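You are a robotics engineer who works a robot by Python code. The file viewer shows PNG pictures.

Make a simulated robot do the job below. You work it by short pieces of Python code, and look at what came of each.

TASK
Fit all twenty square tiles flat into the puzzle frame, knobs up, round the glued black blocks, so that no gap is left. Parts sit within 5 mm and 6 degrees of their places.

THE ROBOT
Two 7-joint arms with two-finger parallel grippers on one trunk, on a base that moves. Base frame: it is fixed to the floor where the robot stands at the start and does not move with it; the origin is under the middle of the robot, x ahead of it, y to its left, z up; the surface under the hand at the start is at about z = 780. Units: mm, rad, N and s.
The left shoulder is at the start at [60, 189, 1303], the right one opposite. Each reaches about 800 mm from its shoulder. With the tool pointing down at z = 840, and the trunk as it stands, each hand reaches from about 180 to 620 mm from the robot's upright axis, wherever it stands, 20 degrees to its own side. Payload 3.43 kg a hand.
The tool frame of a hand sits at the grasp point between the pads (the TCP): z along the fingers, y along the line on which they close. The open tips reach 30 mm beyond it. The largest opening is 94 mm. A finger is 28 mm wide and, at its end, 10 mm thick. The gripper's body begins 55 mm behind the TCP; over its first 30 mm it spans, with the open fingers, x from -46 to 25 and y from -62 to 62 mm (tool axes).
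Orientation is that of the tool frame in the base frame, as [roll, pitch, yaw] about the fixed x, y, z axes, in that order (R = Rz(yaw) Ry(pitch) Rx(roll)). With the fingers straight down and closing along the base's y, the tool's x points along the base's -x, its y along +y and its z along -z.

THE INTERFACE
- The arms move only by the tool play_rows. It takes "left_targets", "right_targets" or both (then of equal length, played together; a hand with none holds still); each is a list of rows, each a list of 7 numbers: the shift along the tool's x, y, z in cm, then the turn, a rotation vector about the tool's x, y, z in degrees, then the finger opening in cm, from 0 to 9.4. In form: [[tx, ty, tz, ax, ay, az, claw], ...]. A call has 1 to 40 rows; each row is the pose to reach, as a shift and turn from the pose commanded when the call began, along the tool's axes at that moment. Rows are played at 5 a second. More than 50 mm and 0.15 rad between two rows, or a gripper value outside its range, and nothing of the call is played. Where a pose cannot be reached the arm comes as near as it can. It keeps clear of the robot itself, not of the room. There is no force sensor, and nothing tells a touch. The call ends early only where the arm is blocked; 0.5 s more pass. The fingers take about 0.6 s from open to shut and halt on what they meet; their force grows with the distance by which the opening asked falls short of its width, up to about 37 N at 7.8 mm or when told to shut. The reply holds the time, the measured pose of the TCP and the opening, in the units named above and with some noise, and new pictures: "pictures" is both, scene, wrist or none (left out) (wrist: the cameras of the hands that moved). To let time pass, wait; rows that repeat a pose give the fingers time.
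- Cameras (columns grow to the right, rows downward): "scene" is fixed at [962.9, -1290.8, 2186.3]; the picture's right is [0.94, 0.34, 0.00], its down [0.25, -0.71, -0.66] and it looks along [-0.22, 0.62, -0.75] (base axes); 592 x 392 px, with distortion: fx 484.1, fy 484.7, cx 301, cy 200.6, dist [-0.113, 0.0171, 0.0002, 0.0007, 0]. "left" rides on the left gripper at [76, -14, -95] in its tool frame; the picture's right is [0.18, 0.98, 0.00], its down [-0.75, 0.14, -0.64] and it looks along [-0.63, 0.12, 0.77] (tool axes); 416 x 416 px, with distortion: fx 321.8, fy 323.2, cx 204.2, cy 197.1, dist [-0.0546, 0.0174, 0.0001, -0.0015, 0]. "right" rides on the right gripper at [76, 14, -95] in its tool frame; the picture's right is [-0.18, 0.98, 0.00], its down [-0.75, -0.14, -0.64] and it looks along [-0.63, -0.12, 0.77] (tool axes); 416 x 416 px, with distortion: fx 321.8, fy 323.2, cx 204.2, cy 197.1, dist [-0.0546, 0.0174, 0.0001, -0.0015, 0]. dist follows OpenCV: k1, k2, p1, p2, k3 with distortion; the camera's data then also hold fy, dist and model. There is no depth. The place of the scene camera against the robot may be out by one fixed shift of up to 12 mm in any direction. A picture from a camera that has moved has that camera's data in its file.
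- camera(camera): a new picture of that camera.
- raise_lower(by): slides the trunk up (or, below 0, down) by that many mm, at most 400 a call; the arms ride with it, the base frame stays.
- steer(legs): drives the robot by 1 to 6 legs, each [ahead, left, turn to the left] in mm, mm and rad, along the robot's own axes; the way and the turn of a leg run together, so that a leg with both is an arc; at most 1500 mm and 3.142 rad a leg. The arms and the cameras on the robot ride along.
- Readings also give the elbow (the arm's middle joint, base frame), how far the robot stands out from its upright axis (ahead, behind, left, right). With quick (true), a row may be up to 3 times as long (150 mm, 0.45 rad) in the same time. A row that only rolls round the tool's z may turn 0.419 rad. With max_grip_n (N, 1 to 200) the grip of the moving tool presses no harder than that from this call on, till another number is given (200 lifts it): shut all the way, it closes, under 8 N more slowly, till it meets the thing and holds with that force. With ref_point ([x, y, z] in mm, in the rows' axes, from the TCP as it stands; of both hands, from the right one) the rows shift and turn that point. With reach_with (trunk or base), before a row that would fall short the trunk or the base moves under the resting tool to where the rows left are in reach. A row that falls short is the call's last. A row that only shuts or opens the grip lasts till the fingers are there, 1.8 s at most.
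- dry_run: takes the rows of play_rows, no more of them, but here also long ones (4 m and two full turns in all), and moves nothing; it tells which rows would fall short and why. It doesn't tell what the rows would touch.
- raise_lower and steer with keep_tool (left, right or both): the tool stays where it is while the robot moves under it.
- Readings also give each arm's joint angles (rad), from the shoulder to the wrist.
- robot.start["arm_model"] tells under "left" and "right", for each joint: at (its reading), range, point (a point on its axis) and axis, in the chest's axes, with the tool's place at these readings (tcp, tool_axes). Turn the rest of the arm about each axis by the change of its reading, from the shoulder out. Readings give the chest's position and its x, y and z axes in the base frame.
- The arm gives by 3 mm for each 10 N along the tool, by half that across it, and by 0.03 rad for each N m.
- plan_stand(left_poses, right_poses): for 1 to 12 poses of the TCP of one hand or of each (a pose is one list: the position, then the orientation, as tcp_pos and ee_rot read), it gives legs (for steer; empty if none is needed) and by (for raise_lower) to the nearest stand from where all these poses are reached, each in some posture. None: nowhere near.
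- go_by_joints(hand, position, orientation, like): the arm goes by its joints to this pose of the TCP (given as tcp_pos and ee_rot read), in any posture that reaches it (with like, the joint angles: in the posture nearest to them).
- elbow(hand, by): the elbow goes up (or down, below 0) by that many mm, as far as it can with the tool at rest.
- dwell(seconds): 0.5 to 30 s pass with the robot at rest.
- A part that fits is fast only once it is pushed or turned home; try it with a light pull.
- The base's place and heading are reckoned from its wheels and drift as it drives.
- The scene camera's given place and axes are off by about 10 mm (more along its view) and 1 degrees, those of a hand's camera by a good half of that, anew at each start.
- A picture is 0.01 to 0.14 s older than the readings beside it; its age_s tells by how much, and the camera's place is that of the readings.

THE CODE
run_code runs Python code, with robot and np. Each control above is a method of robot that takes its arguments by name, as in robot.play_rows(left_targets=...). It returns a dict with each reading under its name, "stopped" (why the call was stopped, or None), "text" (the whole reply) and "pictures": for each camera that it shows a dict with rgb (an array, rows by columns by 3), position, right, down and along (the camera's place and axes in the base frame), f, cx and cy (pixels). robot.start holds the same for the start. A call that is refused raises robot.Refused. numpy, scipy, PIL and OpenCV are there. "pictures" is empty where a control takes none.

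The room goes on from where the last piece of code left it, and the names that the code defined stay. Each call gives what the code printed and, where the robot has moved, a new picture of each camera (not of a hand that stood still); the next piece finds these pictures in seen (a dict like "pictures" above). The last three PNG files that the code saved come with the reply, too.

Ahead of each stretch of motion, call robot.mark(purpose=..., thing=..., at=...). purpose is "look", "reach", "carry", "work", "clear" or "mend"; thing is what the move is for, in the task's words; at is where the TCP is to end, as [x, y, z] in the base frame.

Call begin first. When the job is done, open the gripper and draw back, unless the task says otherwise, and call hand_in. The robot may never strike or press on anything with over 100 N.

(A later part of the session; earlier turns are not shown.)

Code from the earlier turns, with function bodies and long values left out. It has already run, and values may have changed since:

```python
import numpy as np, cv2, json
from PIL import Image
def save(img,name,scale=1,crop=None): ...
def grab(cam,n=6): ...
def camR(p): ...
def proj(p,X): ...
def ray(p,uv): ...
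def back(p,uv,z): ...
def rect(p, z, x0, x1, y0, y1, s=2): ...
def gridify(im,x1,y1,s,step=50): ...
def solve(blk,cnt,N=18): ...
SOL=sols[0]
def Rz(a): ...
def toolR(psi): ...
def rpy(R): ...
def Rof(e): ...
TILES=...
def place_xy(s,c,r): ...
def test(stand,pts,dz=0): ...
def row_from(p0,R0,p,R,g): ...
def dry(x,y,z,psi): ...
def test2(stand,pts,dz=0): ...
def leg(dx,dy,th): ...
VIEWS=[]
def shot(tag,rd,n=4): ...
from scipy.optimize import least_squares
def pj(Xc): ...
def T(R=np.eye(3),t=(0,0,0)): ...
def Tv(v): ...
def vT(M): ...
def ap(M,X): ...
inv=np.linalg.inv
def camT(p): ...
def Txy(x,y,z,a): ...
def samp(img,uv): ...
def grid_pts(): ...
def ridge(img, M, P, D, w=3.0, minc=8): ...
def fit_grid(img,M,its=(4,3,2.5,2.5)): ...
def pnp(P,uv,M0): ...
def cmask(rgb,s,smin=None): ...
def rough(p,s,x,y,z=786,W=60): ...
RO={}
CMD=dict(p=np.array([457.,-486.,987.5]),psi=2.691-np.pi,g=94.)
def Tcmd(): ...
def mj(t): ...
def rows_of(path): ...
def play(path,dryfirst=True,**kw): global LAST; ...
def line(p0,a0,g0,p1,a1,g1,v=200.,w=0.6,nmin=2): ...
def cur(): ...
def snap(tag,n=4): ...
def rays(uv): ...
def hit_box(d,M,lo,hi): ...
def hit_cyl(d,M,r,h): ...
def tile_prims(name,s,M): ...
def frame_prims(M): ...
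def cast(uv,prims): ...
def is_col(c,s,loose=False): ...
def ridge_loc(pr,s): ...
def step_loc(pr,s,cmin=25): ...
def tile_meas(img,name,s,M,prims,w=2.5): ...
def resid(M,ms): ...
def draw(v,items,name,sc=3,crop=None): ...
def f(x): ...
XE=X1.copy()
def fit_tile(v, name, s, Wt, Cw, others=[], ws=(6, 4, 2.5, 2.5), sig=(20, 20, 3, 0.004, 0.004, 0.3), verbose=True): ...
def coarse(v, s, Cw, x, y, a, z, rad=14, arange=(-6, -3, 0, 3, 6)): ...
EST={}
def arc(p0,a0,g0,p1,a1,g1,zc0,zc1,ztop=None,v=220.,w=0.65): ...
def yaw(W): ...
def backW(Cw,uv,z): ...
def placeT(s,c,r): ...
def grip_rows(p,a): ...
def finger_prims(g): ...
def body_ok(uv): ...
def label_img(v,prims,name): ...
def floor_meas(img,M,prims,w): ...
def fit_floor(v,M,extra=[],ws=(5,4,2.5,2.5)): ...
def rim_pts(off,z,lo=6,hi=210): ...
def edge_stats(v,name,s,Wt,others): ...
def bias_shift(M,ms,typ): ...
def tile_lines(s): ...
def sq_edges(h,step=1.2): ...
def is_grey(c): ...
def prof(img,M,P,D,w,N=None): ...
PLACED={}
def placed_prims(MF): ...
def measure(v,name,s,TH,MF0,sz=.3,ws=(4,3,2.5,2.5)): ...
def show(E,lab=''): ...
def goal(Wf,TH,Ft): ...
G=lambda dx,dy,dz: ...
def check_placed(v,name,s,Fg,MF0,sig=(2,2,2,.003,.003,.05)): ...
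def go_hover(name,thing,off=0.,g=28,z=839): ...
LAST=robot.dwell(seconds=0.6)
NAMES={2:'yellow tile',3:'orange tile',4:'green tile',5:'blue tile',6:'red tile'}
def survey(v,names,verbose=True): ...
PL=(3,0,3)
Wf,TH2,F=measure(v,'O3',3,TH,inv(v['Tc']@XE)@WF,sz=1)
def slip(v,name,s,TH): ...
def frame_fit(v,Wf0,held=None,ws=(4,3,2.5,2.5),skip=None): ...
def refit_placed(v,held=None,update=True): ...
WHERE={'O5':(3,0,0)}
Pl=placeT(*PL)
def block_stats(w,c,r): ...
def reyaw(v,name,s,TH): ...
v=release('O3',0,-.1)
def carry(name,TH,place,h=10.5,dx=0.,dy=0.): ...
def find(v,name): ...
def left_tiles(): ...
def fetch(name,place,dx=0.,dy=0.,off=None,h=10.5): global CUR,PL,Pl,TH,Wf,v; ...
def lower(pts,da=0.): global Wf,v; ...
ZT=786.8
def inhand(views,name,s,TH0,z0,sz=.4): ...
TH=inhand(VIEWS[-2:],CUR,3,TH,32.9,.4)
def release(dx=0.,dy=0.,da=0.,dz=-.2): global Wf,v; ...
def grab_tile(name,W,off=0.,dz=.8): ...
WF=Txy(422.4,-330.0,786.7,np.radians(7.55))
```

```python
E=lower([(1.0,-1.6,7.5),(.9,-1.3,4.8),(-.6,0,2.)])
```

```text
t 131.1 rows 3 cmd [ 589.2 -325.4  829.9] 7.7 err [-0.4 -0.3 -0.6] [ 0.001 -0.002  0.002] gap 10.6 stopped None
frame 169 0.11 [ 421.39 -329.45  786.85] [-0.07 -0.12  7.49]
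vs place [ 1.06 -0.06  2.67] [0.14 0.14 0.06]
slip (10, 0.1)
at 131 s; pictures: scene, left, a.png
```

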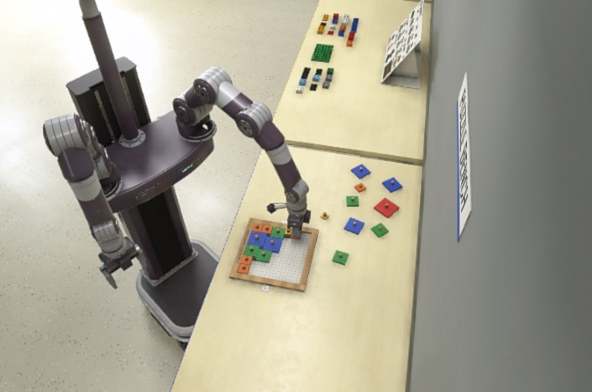

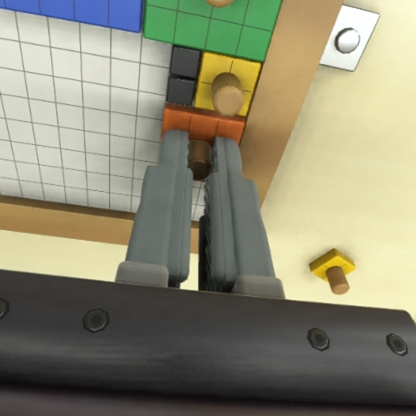

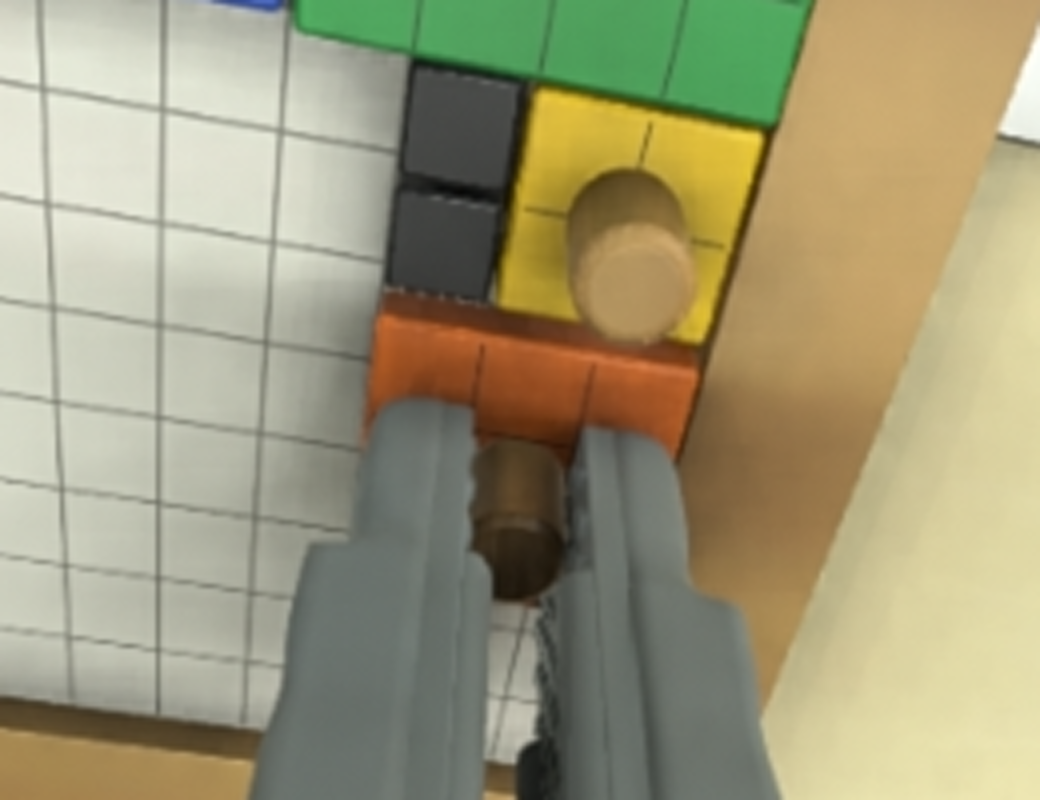

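```python
release(-.7,.3,0,dz=0)
```

```text
t 132.9 rows 6 cmd [ 587.4 -325.3  833.2] 7.6 err [-0.9 -0.7 -0.6] [ 0.002 -0.002  0.003] gap 24.3 stopped None
frame 169 0.12 [ 422.33 -329.49  787.97] [-0.12 -0.07  7.43]
free fit vs place [-1.05  0.25  0.67] [ 0.24  0.26 -0.38]
  laid G5 (4, 0, 6) [0.73 0.81] -0.05 n 24 26 rms 0.08 d 131 
  laid B4 (5, 4, 5) [-0.65  0.79] -0.09 n 2 16 rms 0.06 d 139 (not used)
  laid Y2 (2, 0, 10) [0.08 0.11] -0.11 n 5 3 rms 0.04 d 140 (not used)
  laid O2 (3, 0, 12) [-0.65  0.3 ] -0.5 n 10 14 rms 0.11 d 152
at 133 s; pictures: scene, left, a.png
```

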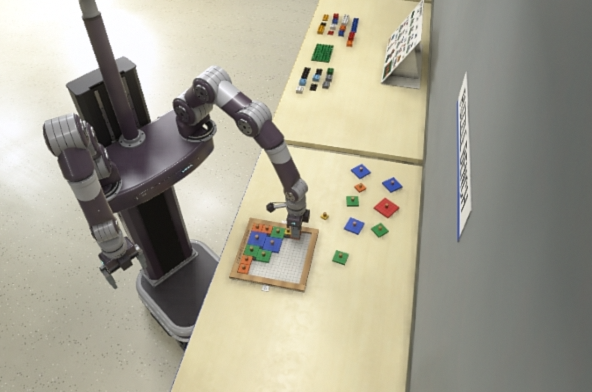

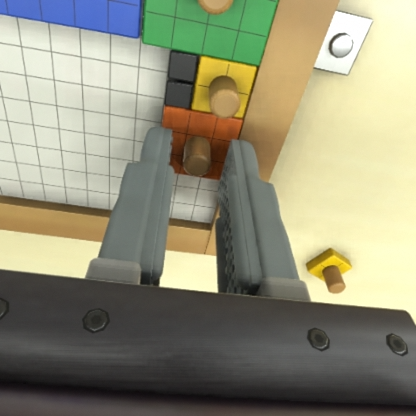

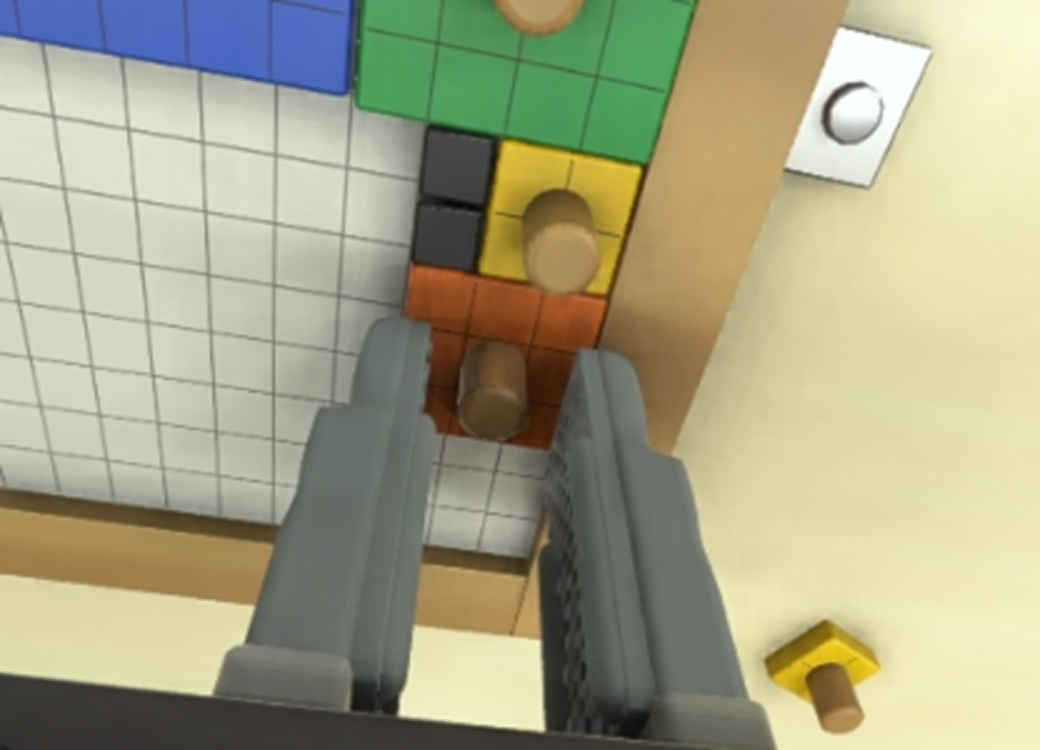

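```python
PLACED['Y2']=(2,placeT(2,0,10)@Txy(.08,.11,0,0))
p,a,g=cur(); play([(p+[0,0,z],a,gg) for z,gg in ((10,28),(26,28),(35,28))])
b0=np.array(LAST['robot x, y, heading']); d=Rz(-b0[2])[:2,:2]@(np.array([251,-286])-b0[:2]); print(b0,d)
robot.mark(purpose="reach",thing="blue tile",at=[781.,-233.,868.])
LAST=robot.steer(legs=[[float(d[0]),float(d[1]),0.]]); print(LAST['text'])
b1=np.array(LAST['robot x, y, heading']); Bm=Txy(b1[0],b1[1],0,b1[2])@inv(Txy(b0[0],b0[1],0,b0[2]))
CMD['p']=ap(Bm,CMD['p']); CMD['psi']+=b1[2]-b0[2]; print(CMD)
v=snap('after drive'); save(v['rgb'],'a.png',2.5,(0,0,416,300))
for k,Wk in survey(v,left_tiles()).items(): print(k,np.round(Wk[:2,3]-EST[k][:2,3],1)); EST[k]=Txy(*Wk[:2,3],ZT,yaw(Wk))
```

```text
t 133.8 rows 3 cmd [ 587.4 -325.3  868.2] 7.6 err [-1.2  1.   0.2] [ 0.002 -0.002  0.003] gap 28.7 stopped None
[  56.7   -378.4     -0.456] [133.7573462  168.52068816]
clock: 136.1
left_tcp_pos: [782.4, -229.2, 867.8]
left_ee_rot: [3.139, 0.001, -3.008]
left_finger_gap: 28.7
left_joint angles: [0.225, 0.592, 1.065, 1.0, -0.007, 0.485, 0.367]
left_elbow: [628.3, -191.0, 1296.8]
right_tcp_pos: [405.3, -665.4, 1006.5]
right_ee_rot: [-3.14, -0.003, 2.688]
right_finger_gap: 93.8
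right_joint angles: [0.356, 0.436, 0.129, 2.414, 0.002, 0.162, -0.358]
right_elbow: [350.8, -605.8, 1470.5]
trunk travel left (down, up): [-785.0, 205.0]
robot x, y, heading: [256.4, -280.7, -0.452]
stands out: [501.0, 243.0, 333.0, 341.0]
chest position: [254.1, -282.4, 1212.8]
chest axes: [[0.8987, -0.4386, -0.0012], [0.4386, 0.8987, 0.0003], [0.001, -0.0009, 1.0]]
{'p': array([ 786.86637172, -225.45815858,  868.24840138]), 'psi': np.float64(0.13726484045678075), 'g': 28.0}
R1 [867.93 -83.23 788.02] [ -0.3   -0.09 -25.04] {'line': (131, 0.07), 'far': (46, 0.08), 'near': (34, 0.15), 'bot': (42, 0.16)}
G1 [ 870.31 -194.89  787.43] [ -0.16  -0.23 -37.16] {'line': (77, 0.08), 'far': (55, 0.09), 'near': (34, 0.22), 'bot': (42, 0.19)}
B2 [ 776.3  -208.09  787.64] [-0.37  0.09 -8.28] {'line': (194, 0.06), 'far': (70, 0.13), 'near': (0, 0), 'bot': (47, 0.13)}
R1 [1.8 4.8]
G1 [2.2 6.1]
B2 [1.9 6. ]
at 136 s; pictures: scene, right, left, a.png
```

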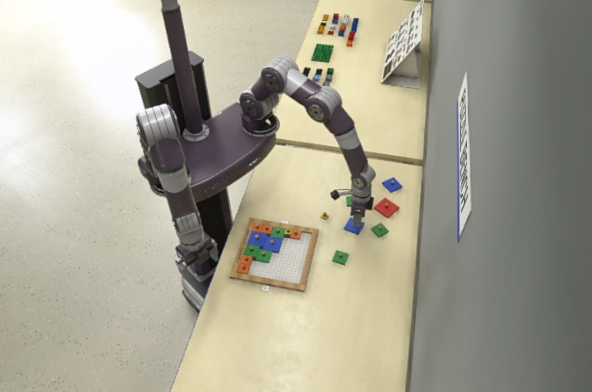

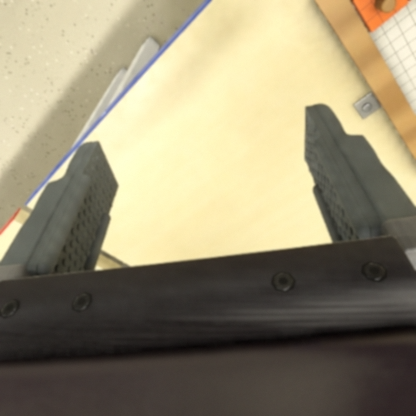

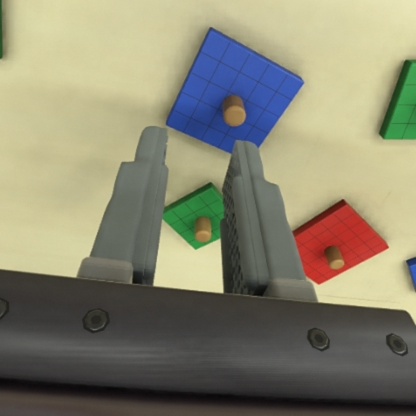

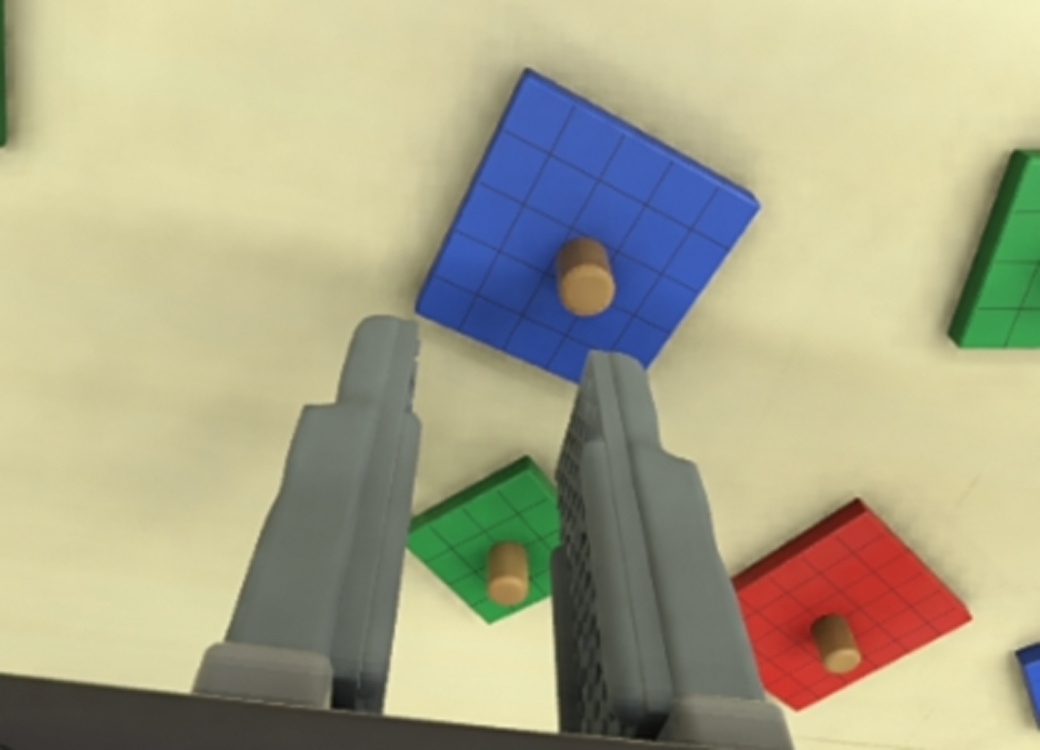

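```python
Told=Tcmd(); CMD['p']=np.array([783.4,-229.3,868.2]); CMD['psi']=0.1336; Sh=Tcmd()@inv(Told)
for k in ('R1','G1','B2'): W=Sh@EST[k]; EST[k]=Txy(*W[:2,3],ZT,yaw(W))
for k in ('B1','G2','B3','O1','G3'): EST[k]=T(t=(-1.5,1.5,0))@EST[k]
for k in left_tiles():
    a=(yaw(EST[k])-yaw(WF)+np.pi/4)%(np.pi/2)-np.pi/4+yaw(WF)
    d=robot.dry_run(left_targets=rows_of([(np.r_[EST[k][:2,3],z],a,28) for z in (880,818)])); print(k,np.round(EST[k][:2,3]),round(np.degrees(a)),d['text'][:120])
for s in SOL:
    if s not in WHERE.values():
        d=robot.dry_run(left_targets=rows_of([(np.r_[(WF@placeT(*s))[:2,3],z],yaw(WF),28) for z in (880,826)])); print(s,d['text'][:120])
```

```text
B1 [859.  38.] 50 every row is in reach
R1 [865. -87.] -25 every row is in reach
G1 [ 867. -199.] -37 every row is in reach
B2 [ 773. -212.] -8 every row is in reach
G2 [ 765. -364.] -2 every row is in reach
B3 [717.  60.] -36 every row is in reach
O1 [744. -20.] 52 every row is in reach
G3 [730. -88.] 20 every row is in reach
Y1 [ 655. -205.] -18 every row is in reach
(5, 13, 3) every row is in reach
(4, 9, 8) every row is in reach
(5, 13, 8) every row is in reach
(4, 3, 10) every row is in reach
(2, 7, 10) every row is in reach
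(6, 7, 12) every row is in reach
(5, 13, 13) every row is in reach
(4, 3, 14) every row is in reach
(3, 0, 15) every row is in reach
at 136 s; pictures: scene
```

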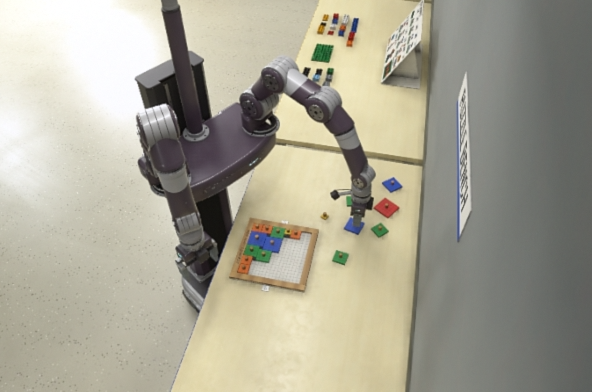

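```python
def scene_check():
    ps,_=grab('scene',6)
    for k in left_tiles():
        s,x,y=TILES[k]; print(k,RO[k][0],rough(ps,s,x,y+28),np.round(EST[k][:2,3]))
    return ps
ps=scene_check()
Image.fromarray(gridify(rect(ps,785,380,940,-600,140,1.6),940,140,1.6)).save('b.png')
```

```text
B1 [861.8  62.7 -39.8  57.3  58.7] [862.   62.7 -40.6  57.7  58.6] [859.  38.]
R1 [867.1 -62.  -25.   68.2  67.1] [867.1 -62.  -25.1  68.5  67.2] [865. -87.]
G1 [ 869.1 -175.   -39.    48.4   48.2] [ 869.  -175.1  -38.7   48.4   48.4] [ 867. -199.]
B2 [ 775.4 -188.1   -8.1   58.5   55.9] [ 775.1 -188.6   -8.    57.3   55.5] [ 773. -212.]
G2 [ 767.7 -339.6   -2.    46.3   45.2] [ 767.6 -339.2   -1.1   47.9   45.3] [ 765. -364.]
B3 [725.   93.2 -35.5  57.9  58.4] None [717.  60.]
O1 [746.3   4.3 -37.7  35.3  35.4] None [744. -20.]
G3 [736.3 -72.9  19.2  45.2  48.4] [724.3 -77.2  21.   19.3  47.7] [730. -88.]
Y1 [ 659.  -182.5    0.    18.    13.7] [ 658.1 -182.    43.7   18.1   14.7] [ 655. -205.]
at 136 s; pictures: b.png
```

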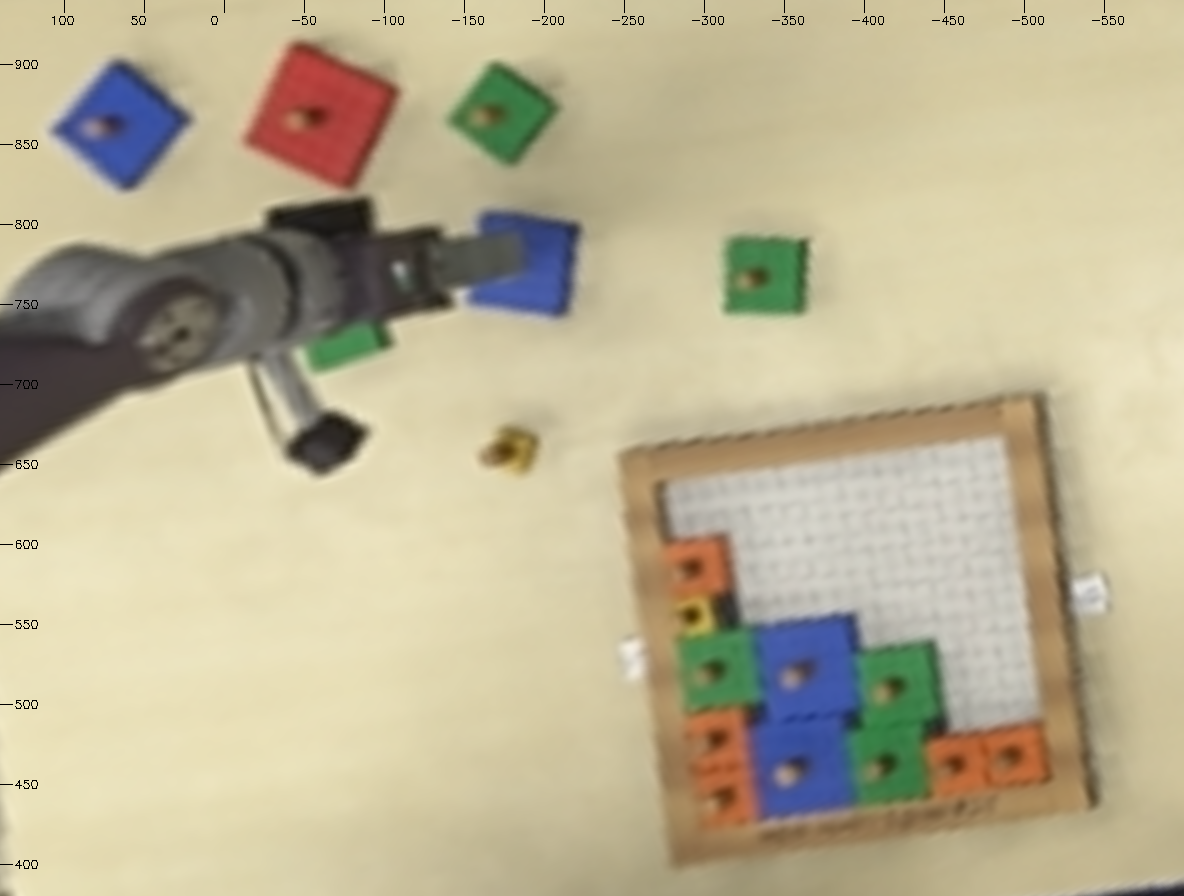

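```python
for k in ('B3','G3'): sc=RO[k][0]; EST[k]=Txy(sc[0]-2,sc[1]-24.5,ZT,np.radians(sc[2]))
def survey(v,names,verbose=True):
    out={}
    for k in names:
        s=TILES[k][0]; Cw=v['Tc']@XE; Xc=ap(inv(Cw),EST[k][:3,3]); uv=pj(Xc)
        if not (15<uv[0]<400 and 15<uv[1]<260) or Xc[2]<20 or np.hypot(*Xc[:2])>Xc[2]: continue
        c=coarse(v,s,Cw,*EST[k][:2,3],yaw(EST[k]),ZT,rad=10)
        if c[3]<.55: continue
        W,ms=fit_tile(v,k,s,Txy(c[0],c[1],ZT,c[2]),Cw,finger_prims(v['gap']),sig=(20,20,1.,.003,.003,.3),verbose=verbose)
        rr=np.concatenate([resid(inv(Cw)@W,ms[t]) for t in ('line','far')])
        if len(rr)>8*s and len(ms['far'][0])>10 and np.sqrt(np.mean(rr**2))<.2: out[k]=W
    return out
def frame_fit(v,Wf0,held=None,ws=(4,3,2.5,2.5),skip=None):
    """Frame pose from the floor grid and the lines of the laid tiles, each of which may have shifted a little."""
    M=inv(v['Tc']@XE)@Wf0; ex=finger_prims(v['gap'])+(tile_prims(held[0],held[1],inv(XE)@held[2]) if held else [])
    Fs={k:F for k,(s,F) in PLACED.items()}
    for it,w in enumerate(ws):
        prims=frame_prims(M)+placed_prims(M)+ex; ms=floor_meas(v['rgbf'],M,prims,w); TM={}
        for k,(s,F) in PLACED.items():
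            if np.linalg.norm(inv(M)[:3,3]-F[:3,3])>215: continue
            m=tile_meas(v['rgbf'],k,s,M@Fs[k],prims,w)['line']
            if len(m[0])>=8: TM[k]=m
        ks=list(TM); free=it>=len(ws)-2
        Fk=lambda x,i:PLACED[ks[i]][1]@Txy(x[6+3*i],x[7+3*i],0,x[8+3*i])
        def f(x):
            Mx=M@Tv(x[:6]); r=[resid(Mx,ms)/.15]
            for i,k in enumerate(ks): r+=[resid(Mx@Fk(x,i),TM[k])/.15, x[6+3*i:9+3*i]/(np.array([.06,.06,.002]) if free else np.array([.01,.01,.0003]))]
            return np.concatenate(r)
        q=least_squares(f,np.zeros(6+3*len(ks)),loss='soft_l1',f_scale=1.3,x_scale=[1,1,1,.01,.01,.01]+[1,1,.01]*len(ks),max_nfev=40); M=M@Tv(q.x[:6])
        for i,k in enumerate(ks): Fs[k]=Fk(q.x,i)
    v['MF']=M; Wf=v['Tc']@XE@M
    print('frame',len(ms[0]),round(float(resid(M,ms).std()),2),'tile pts',sum(len(m[0]) for m in TM.values()),round(float(np.std(q.fun))*.15,2),np.round(Wf[:3,3],2),np.round(np.degrees(rpy(Wf[:3,:3])),2))
    return Wf
frame_fit(VIEWS[-2],WF)
def fetch(name,place,dx=0.,dy=0.,off=None,h=10.5,ws=(6,4,3,2.5),hover=True):
    global v,TH,Wf,Pl,PL,CUR
    s=TILES[name][0]; assert s==place[0] and place in SOL and place not in WHERE.values(); off={2:5,3:4}.get(s,0) if off is None else off
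    v=go_hover(name,NAMES[s],off=off); W=find(v,name); EST[name]=W
    for k,Wk in survey(v,[k for k in left_tiles() if k!=name],False).items(): EST[k]=Txy(*Wk[:2,3],ZT,yaw(Wk))
    v,TH=grab_tile(name,W,off=off); assert 9<LAST['left_finger_gap']<13
    CUR=name; PL=place; Pl=placeT(*place); vg=v
    TH=inhand([vg],name,s,TH,33.3,.7)
    v=carry(name,TH,place,h,dx,dy); Wf=frame_fit(v,WF,(name,s,TH),ws=ws)
    TH=inhand([vg,v],name,s,TH,33.3,.7); refit_placed(v,(name,s,TH))
    E=inv(Pl)@inv(Wf)@v['Tc']@TH; show(E,'vs place'); save(v['rgb'],'a.png',2.5,(0,0,416,300))
def go_hover(name,thing,off=0.,g=28,z=839):
    W=EST[name]; a=yaw(W); a=(a-yaw(WF)+np.pi/4)%(np.pi/2)-np.pi/4+yaw(WF); EST[name]=Txy(*W[:3,3],a)
    tgt=np.r_[W[:2,3]+off*np.array([np.cos(a),np.sin(a)]),z+ZT-787.4]
    robot.mark(purpose="reach",thing=thing,at=[float(tgt[0]),float(tgt[1]),float(ZT+33)])
    near=np.linalg.norm((tgt-CMD['p'])[:2])<40
    play(line(*cur(),tgt,a,g) if near else arc(*cur(),tgt,a,g,WF[2,3]+8+14+30+6,tgt[2]+8,ztop=None))
    return snap('hover '+name)
fetch('B2',(5,13,3),2.5,.2,h=12.5,ws=(9,7,5,3,2.5,2.5))
label_img(v,frame_prims(v['MF'])+placed_prims(v['MF'])+tile_prims(CUR,5,inv(XE)@TH),'b.png')
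```

```text
frame 169 0.12 tile pts 100 0.11 [ 422.31 -329.48  788.09] [-0.11 -0.05  7.43]
t 137.3 rows 4 cmd [ 772.9 -211.9  838.4] -8.5 err [-1.6  1.6 -2.1] [ 0.004  0.004 -0.   ] gap 28.7 stopped None
coarse [ 7.7040e+02 -2.1239e+02 -1.5000e-01  7.0000e-01]
B2 [ 771.88 -212.36  787.96] [-0.29 -0.08 -8.57] {'line': (139, 0.11), 'far': (75, 0.15), 'near': (27, 0.31), 'bot': (47, 0.08)}
t 139.4 rows 6 cmd [ 771.9 -212.4  821.3] -8.6 err [-2.7  2.   0.4] [ 0.002 -0.006  0.003] gap 10.4 stopped None
in hand [-1.23 -0.1  33.75] [-0.29  0.25] yaw -0.24 z0 33.3 [('line', 75, 0.11), ('far', 74, 0.17), ('bot', 47, 0.06)]
t 143.5 rows 16 cmd [ 513.5 -505.3  840.9] 7.8 err [-1.3  0.4 -1.4] [ 0.005 -0.002 -0.   ] gap 10.4 stopped None
frame 131 0.13 tile pts 463 0.1 [ 421.89 -331.03  788.63] [-0.11  0.03  7.58]
in hand [-1.26 -0.1  33.74] [-0.32  0.29] yaw -0.26 z0 33.3 [('line', 75, 0.11), ('far', 74, 0.18), ('bot', 47, 0.08), ('line', 71, 0.11)]
  laid B5 (5, 3, 0) [-0.31  0.06] -0.24 n 15 10 rms 0.07 d 195 
  laid G6 (4, 8, 0) [0.38 0.73] 0.2 n 56 57 rms 0.08 d 162 
  laid O6 (3, 12, 0) [-0.28  0.6 ] -0.13 n 21 22 rms 0.08 d 145 
  laid O4 (3, 15, 0) [0.31 1.02] 0.36 n 24 14 rms 0.07 d 141 
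  laid G5 (4, 0, 6) [0.78 0.71] -0.3 n 5 4 rms 0.08 d 248 (not used)
  laid B4 (5, 4, 5) [-0.59  0.55] 0.25 n 66 82 rms 0.09 d 209 (not used)
  laid G4 (4, 9, 4) [-0.36  0.91] 0.24 n 44 53 rms 0.1 d 175 
  laid O2 (3, 0, 12) [-0.51  0.37] -0.58 n 12 15 rms 0.14 d 286 (not used)
vs place [ 3.05  1.08 10.26] [-0.21  0.25 -0.05]
at 144 s; pictures: scene, left, a.png, b.png
```

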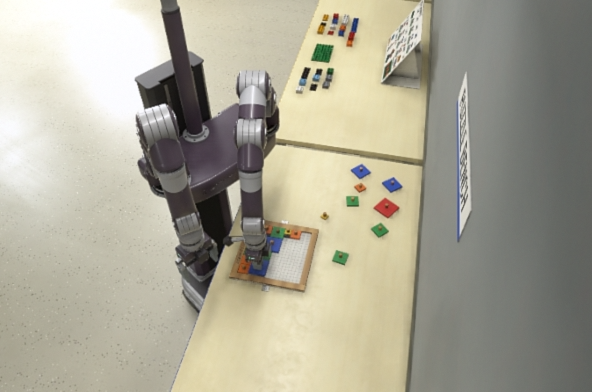

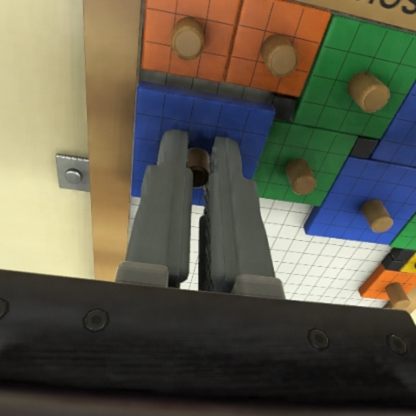

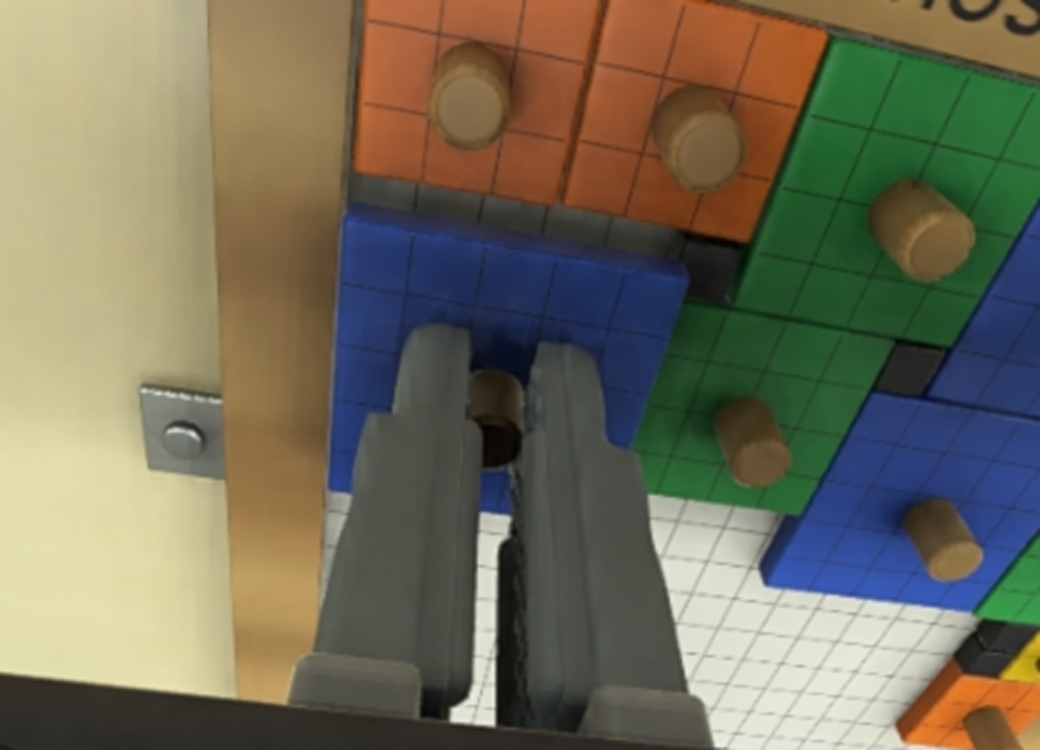

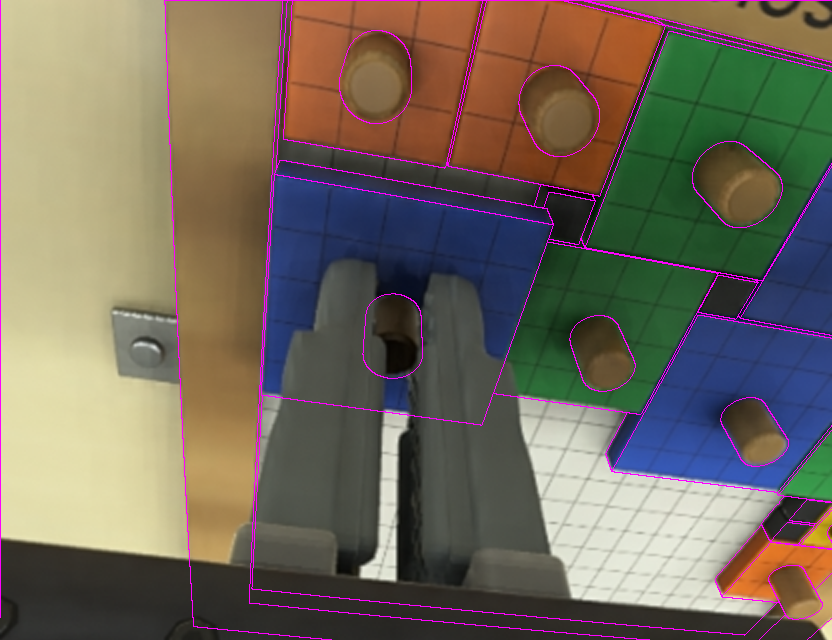

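```python
E=lower([(2.5,.2,9.6),(2.2,.15,8.8)])
```

```text
t 144.1 rows 2 cmd [ 512.8 -506.3  839.5] 7.8 err [ 0.   2.2 -0.5] [ 0.005 -0.002 -0.001] gap 10.4 stopped None
frame 120 0.13 tile pts 456 0.09 [ 420.84 -332.    788.52] [-0.15  0.05  7.63]
vs place [3.21 0.9  8.82] [-0.17  0.24 -0.05]
slip (73, 0.12)
at 144 s; pictures: scene, a.png
```

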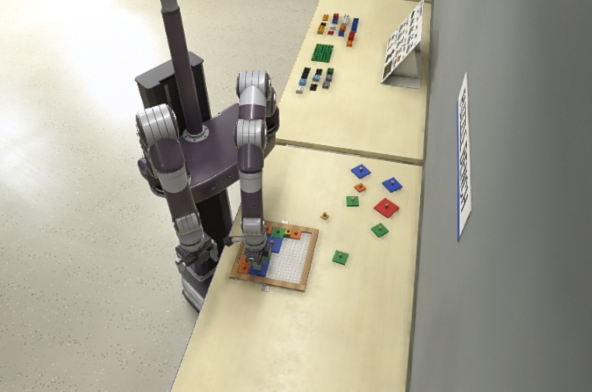

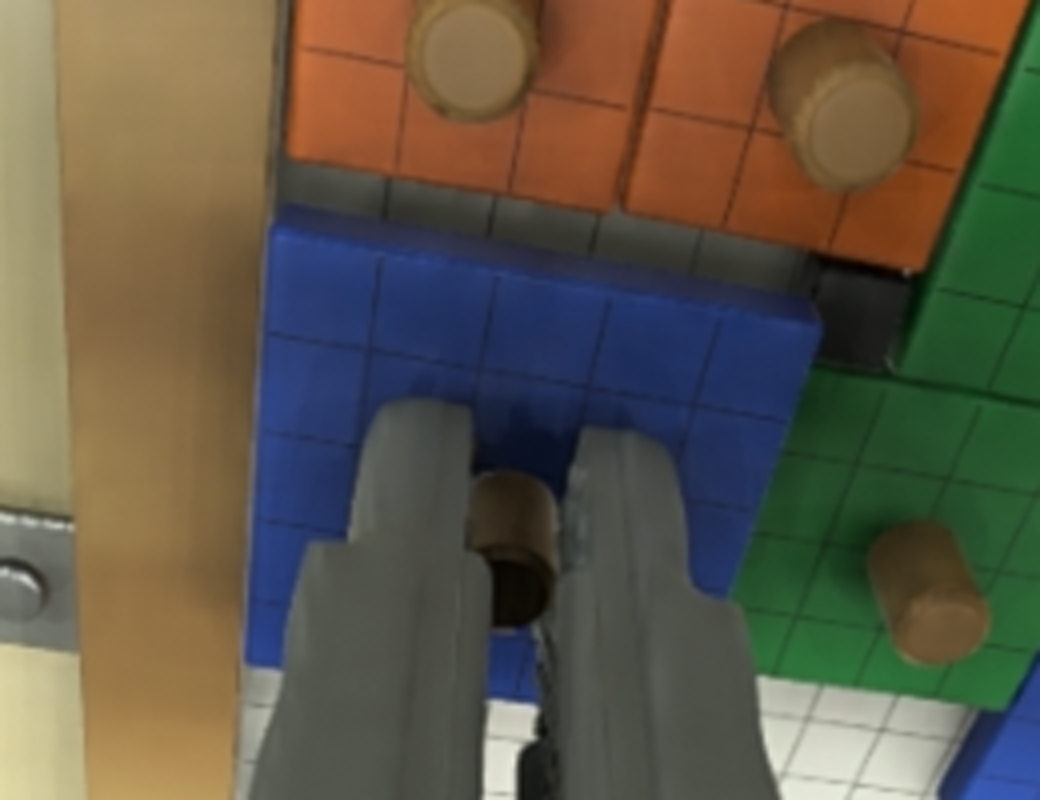

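```python
E=lower([(2.8,.45,8.4),(2.7,.45,7.),(2.5,.5,4.5)])
```

```text
t 145.0 rows 3 cmd [ 512.1 -506.8  835.2] 7.9 err [-1.3  2.6 -2.5] [ 0.005 -0.002 -0.002] gap 10.4 stopped None
frame 108 0.12 tile pts 446 0.09 [ 421.66 -331.79  788.9 ] [-0.25  0.03  7.69]
vs place [1.47 0.31 3.75] [-0.06  0.25 -0.06]
slip (70, 0.12)
at 145 s; pictures: scene, left, a.png
```

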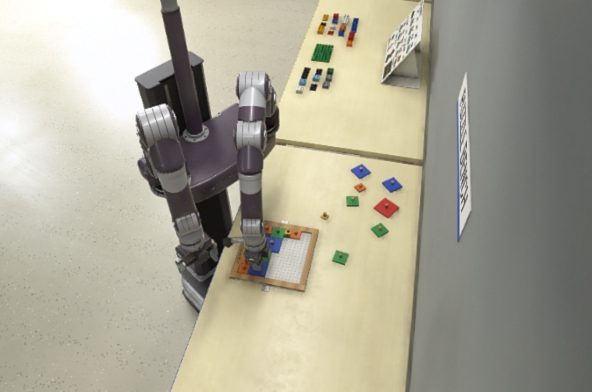

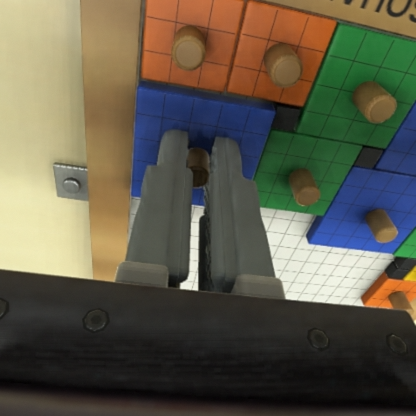

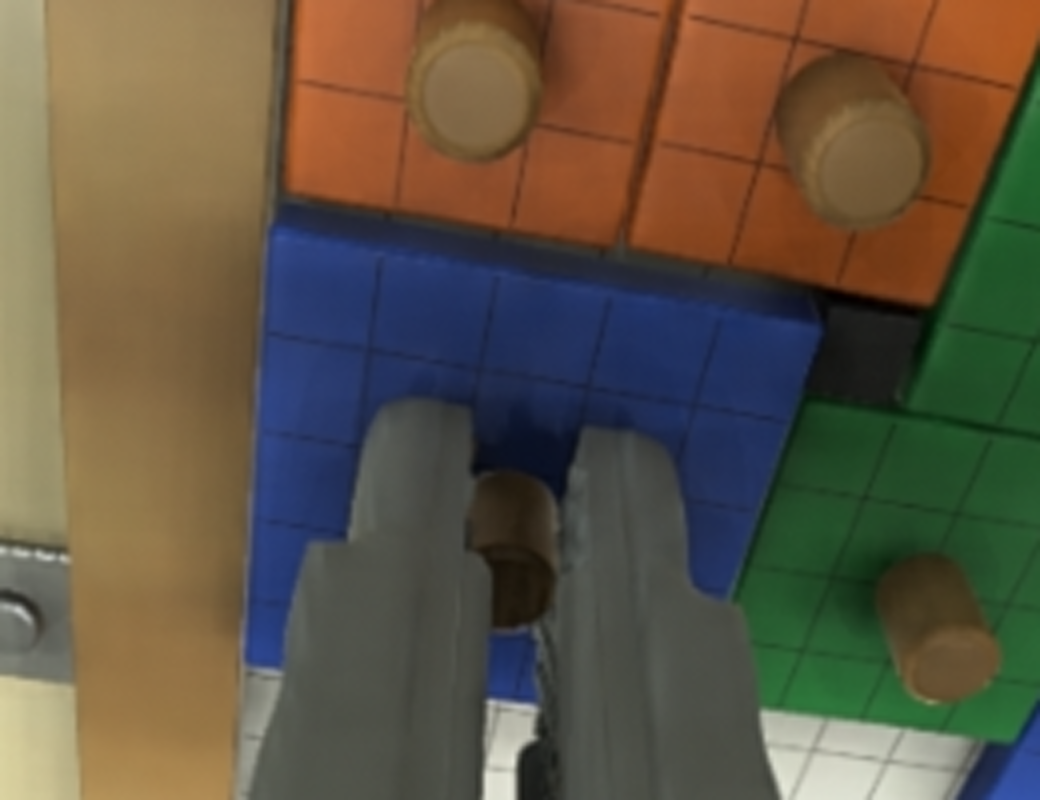

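```python
release(-.7,.3,0,dz=0); save(v['rgb'],'b.png',2.5,(0,0,416,300))
WF=Txy(421.8,-331.2,788.3,np.radians(7.6)); ZT=787.8
fetch('G2',(4,3,10),2.,-1.6,h=11)
```

```text
t 147.0 rows 7 cmd [ 510.  -507.1  837.4] 8.0 err [-2.5  0.3 -2.9] [ 0.005 -0.002 -0.003] gap 23.5 stopped None
frame 126 0.11 tile pts 544 0.11 [ 422.47 -331.72  788.97] [-0.24  0.01  7.71]
free fit vs place [-0.67  0.19 -0.  ] [0.1  0.02 0.07]
  laid B5 (5, 3, 0) [-0.31  0.02] -0.12 n 15 11 rms 0.07 d 194 
  laid G6 (4, 8, 0) [0.44 0.71] 0.15 n 55 58 rms 0.08 d 161 
  laid O6 (3, 12, 0) [-0.27  0.58] -0.12 n 21 21 rms 0.07 d 143 
  laid O4 (3, 15, 0) [-0.19  1.14] 0.09 n 25 19 rms 0.08 d 138 
  laid G5 (4, 0, 6) [0.47 0.67] -0.07 n 5 4 rms 0.07 d 248 (not used)
  laid B4 (5, 4, 5) [-0.54  0.54] 0.26 n 75 82 rms 0.1 d 210 (not used)
  laid G4 (4, 9, 4) [-0.36  0.88] 0.22 n 35 36 rms 0.09 d 174 
  laid O2 (3, 0, 12) [-0.65  0.38] -0.95 n 13 12 rms 0.24 d 287 (not used)
  laid B2 (5, 13, 3) [-0.67  0.18] 0.05 n 37 53 rms 0.12 d 157 
t 149.7 rows 11 cmd [ 765.2 -364.1  839.4] -2.0 err [-0.1  1.2 -1.4] [0.003 0.003 0.   ] gap 27.9 stopped None
coarse [ 7.627e+02 -3.641e+02 -9.000e-02  7.300e-01]
G2 [ 764.19 -363.49  788.53] [-0.12  0.09 -2.03] {'line': (98, 0.11), 'far': (59, 0.09), 'near': (19, 0.29), 'bot': (37, 0.1)}
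t 151.7 rows 6 cmd [ 764.2 -363.5  822. ] -2.0 err [-0.2  0.3 -1.4] [ 0.003 -0.001 -0.   ] gap 10.5 stopped None
in hand [ 0.71 -0.21 33.33] [0.04 0.12] yaw -0.04 z0 33.3 [('line', 28, 0.07), ('far', 35, 0.09), ('bot', 37, 0.07)]
t 154.4 rows 12 cmd [ 575.3 -372.6  840.6] 7.6 err [ 0.7  3.3 -0.7] [ 0.002 -0.001 -0.002] gap 10.5 stopped None
frame 206 0.11 tile pts 244 0.09 [ 421.49 -333.47  787.82] [-0.09 -0.07  7.69]
in hand [ 0.7  -0.22 33.33] [0.06 0.14] yaw -0.04 z0 33.3 [('line', 28, 0.07), ('far', 35, 0.09), ('bot', 37, 0.07), ('line', 27, 0.05)]
  laid G5 (4, 0, 6) [0.68 0.77] -0.05 n 63 51 rms 0.08 d 149 
  laid B4 (5, 4, 5) [-0.53  0.59] 0.26 n 55 54 rms 0.08 d 140 
  laid O2 (3, 0, 12) [-0.65  0.28] -0.46 n 9 12 rms 0.09 d 176 
vs place [ 2.55  0.35 11.21] [ 0.15  0.2  -0.09]
at 154 s; pictures: scene, left, b.png, a.png
```

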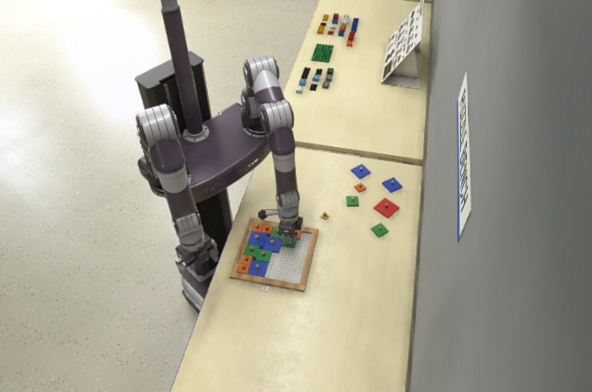

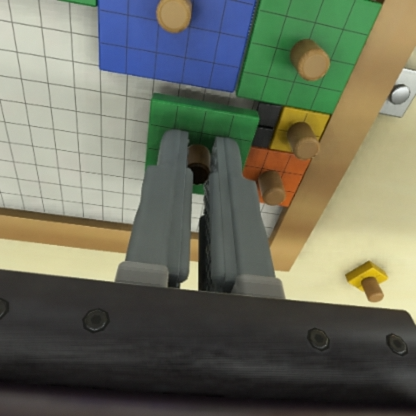

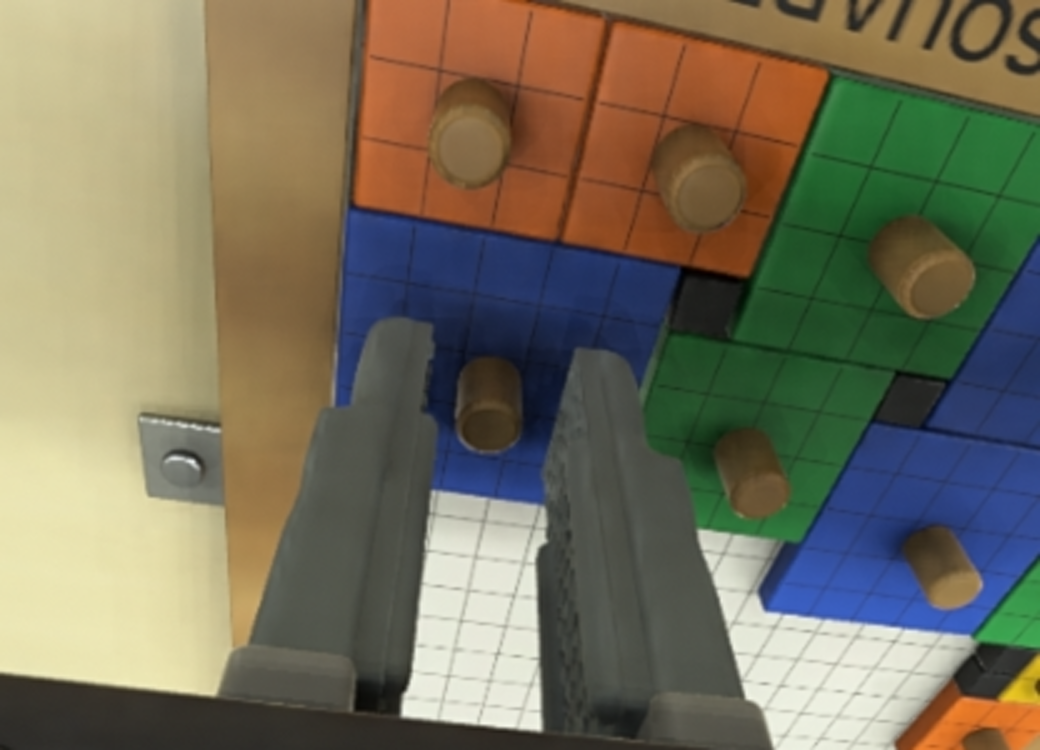

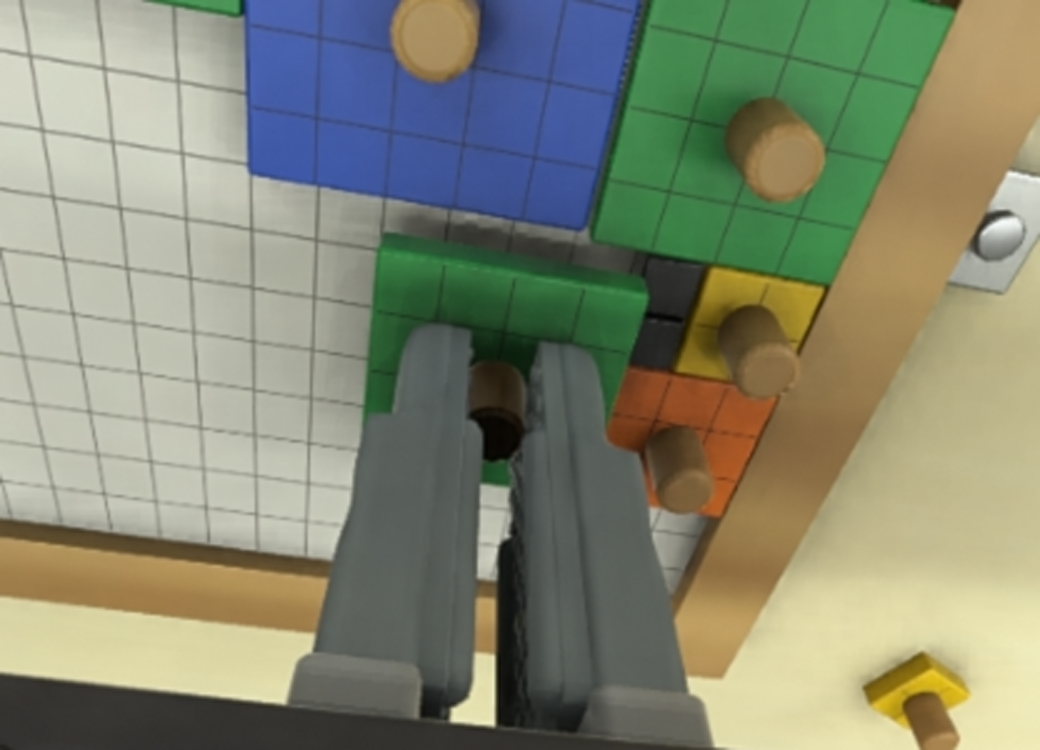

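```python
E=lower([(2.2,-.7,9.5),(1.9,-.7,7.2),(1.4,-.5,4.6),(-.2,.2,2.)])
```

```text
t 155.5 rows 4 cmd [ 572.6 -373.2  831.4] 7.7 err [ 0.1  2.2 -1.7] [ 0.002 -0.001 -0.003] gap 10.5 stopped None
frame 194 0.1 tile pts 261 0.09 [ 421.64 -333.04  787.58] [-0.12 -0.04  7.77]
vs place [-0.49 -0.42  2.27] [ 0.17  0.18 -0.09]
slip (27, 0.05)
at 156 s; pictures: scene, left, a.png
```

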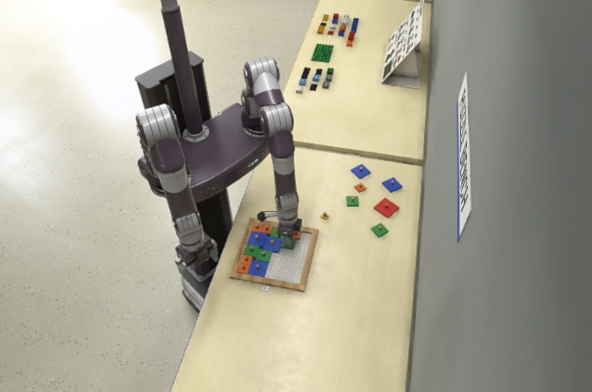

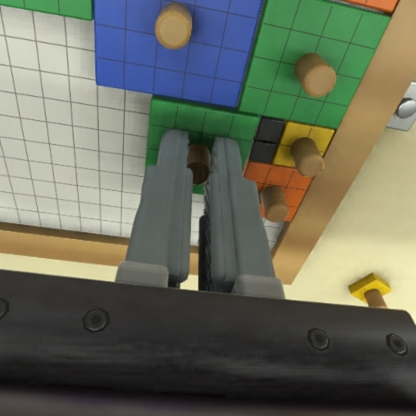

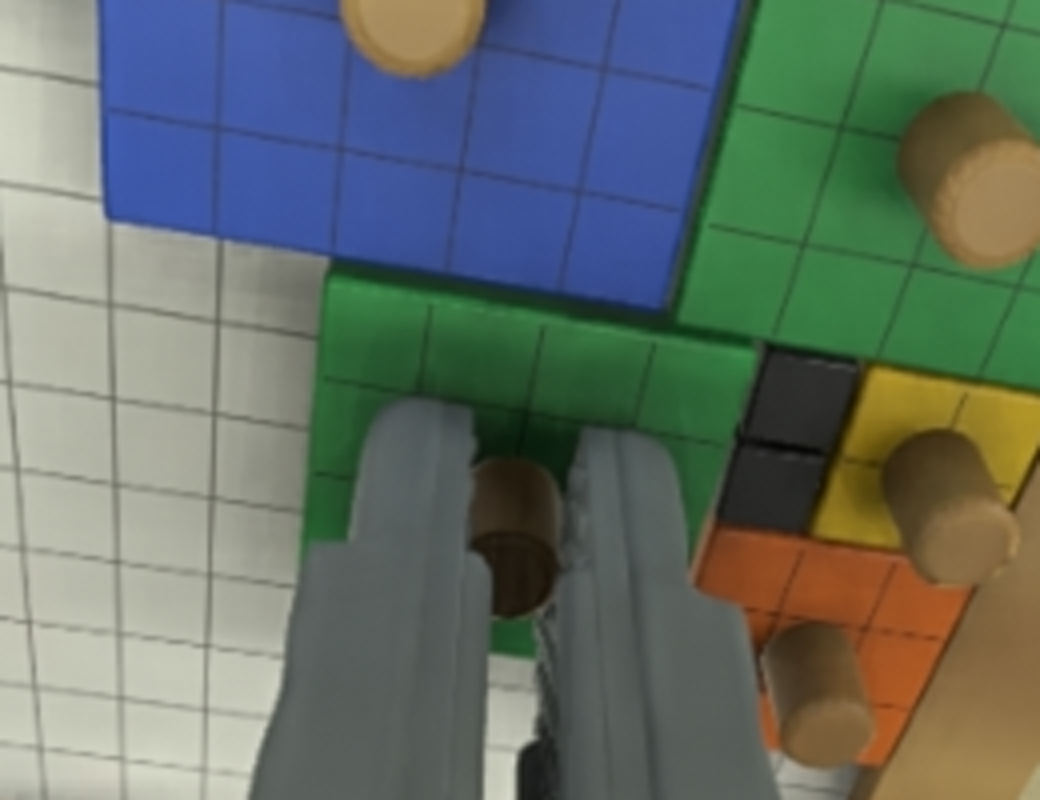

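```python
release(-.6,.7,0,dz=0); save(v['rgb'],'b.png',2.5,(0,0,416,300))
WF=Txy(421.8,-332.5,787.8,np.radians(7.68))
fetch('Y1',(2,7,10),1.2,-1.2,h=11)
```

```text
t 157.4 rows 6 cmd [ 572.4 -372.1  835.1] 7.8 err [-0.1  1.6 -1.4] [ 0.005 -0.     0.002] gap 24.2 stopped None
frame 198 0.11 tile pts 298 0.18 [ 421.65 -331.2   787.84] [-0.33 -0.13  7.48]
free fit vs place [-1.12  0.31  0.08] [-0.26  0.06  0.  ]
  laid G5 (4, 0, 6) [-0.57  0.64] -0.46 n 57 55 rms 0.08 d 145 
  laid B4 (5, 4, 5) [-0.8   0.63] 0.24 n 66 57 rms 0.08 d 135 
  laid O2 (3, 0, 12) [-0.65  0.32] -0.43 n 9 6 rms 0.09 d 174 
  laid G2 (4, 3, 10) [-1.07  0.33] 0.06 n 23 26 rms 0.11 d 155 
t 159.4 rows 8 cmd [ 659.7 -206.6  839.4] -18.4 err [-1.7  2.  -1.1] [ 0.009 -0.001  0.001] gap 27.1 stopped None
coarse [ 6.530e+02 -2.065e+02 -3.700e-01  6.700e-01]
Y1 [ 655.79 -207.27  788.12] [-4.000e-02  2.000e-02 -2.072e+01] {'line': (4, 0.23), 'far': (17, 0.09), 'near': (0, 0), 'bot': (6, 0.22)}
t 161.5 rows 6 cmd [ 660.5 -209.   821.8] -20.7 err [-0.3  2.2 -1.5] [0.004 0.003 0.   ] gap 10.6 stopped None
in hand [ 6.46 -0.18 32.81] [-0.    0.01] yaw 0.76 z0 33.3 [('line', 3, 0.19), ('far', 6, 0.32), ('bot', 7, 0.08)]
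t 164.2 rows 12 cmd [ 573.2 -410.1  839.6] 6.9 err [-0.9 -0.3 -0.7] [ 0.007 -0.001 -0.005] gap 10.6 stopped None
frame 267 0.12 tile pts 401 0.1 [ 421.5  -331.56  787.71] [-0.3   0.    7.85]
in hand [ 6.45 -0.11 32.84] [-0.01  0.01] yaw 0.84 z0 33.3 [('line', 3, 0.09), ('far', 6, 0.41), ('bot', 7, 0.09), ('line', 3, 0.16)]
  laid G5 (4, 0, 6) [-0.59  0.63] -0.48 n 47 49 rms 0.07 d 166 
  laid B4 (5, 4, 5) [-0.81  0.66] 0.25 n 84 78 rms 0.08 d 144 
  laid G4 (4, 9, 4) [-0.31  0.85] 0.31 n 15 19 rms 0.08 d 139 
  laid O2 (3, 0, 12) [-0.68  0.29] -0.61 n 16 17 rms 0.08 d 195 
  laid G2 (4, 3, 10) [-1.06  0.34] 0.08 n 37 39 rms 0.1 d 168 
vs place [ 1.09 -2.6  10.55] [ 0.29  0.01 -0.09]
at 164 s; pictures: scene, left, b.png, a.png
```

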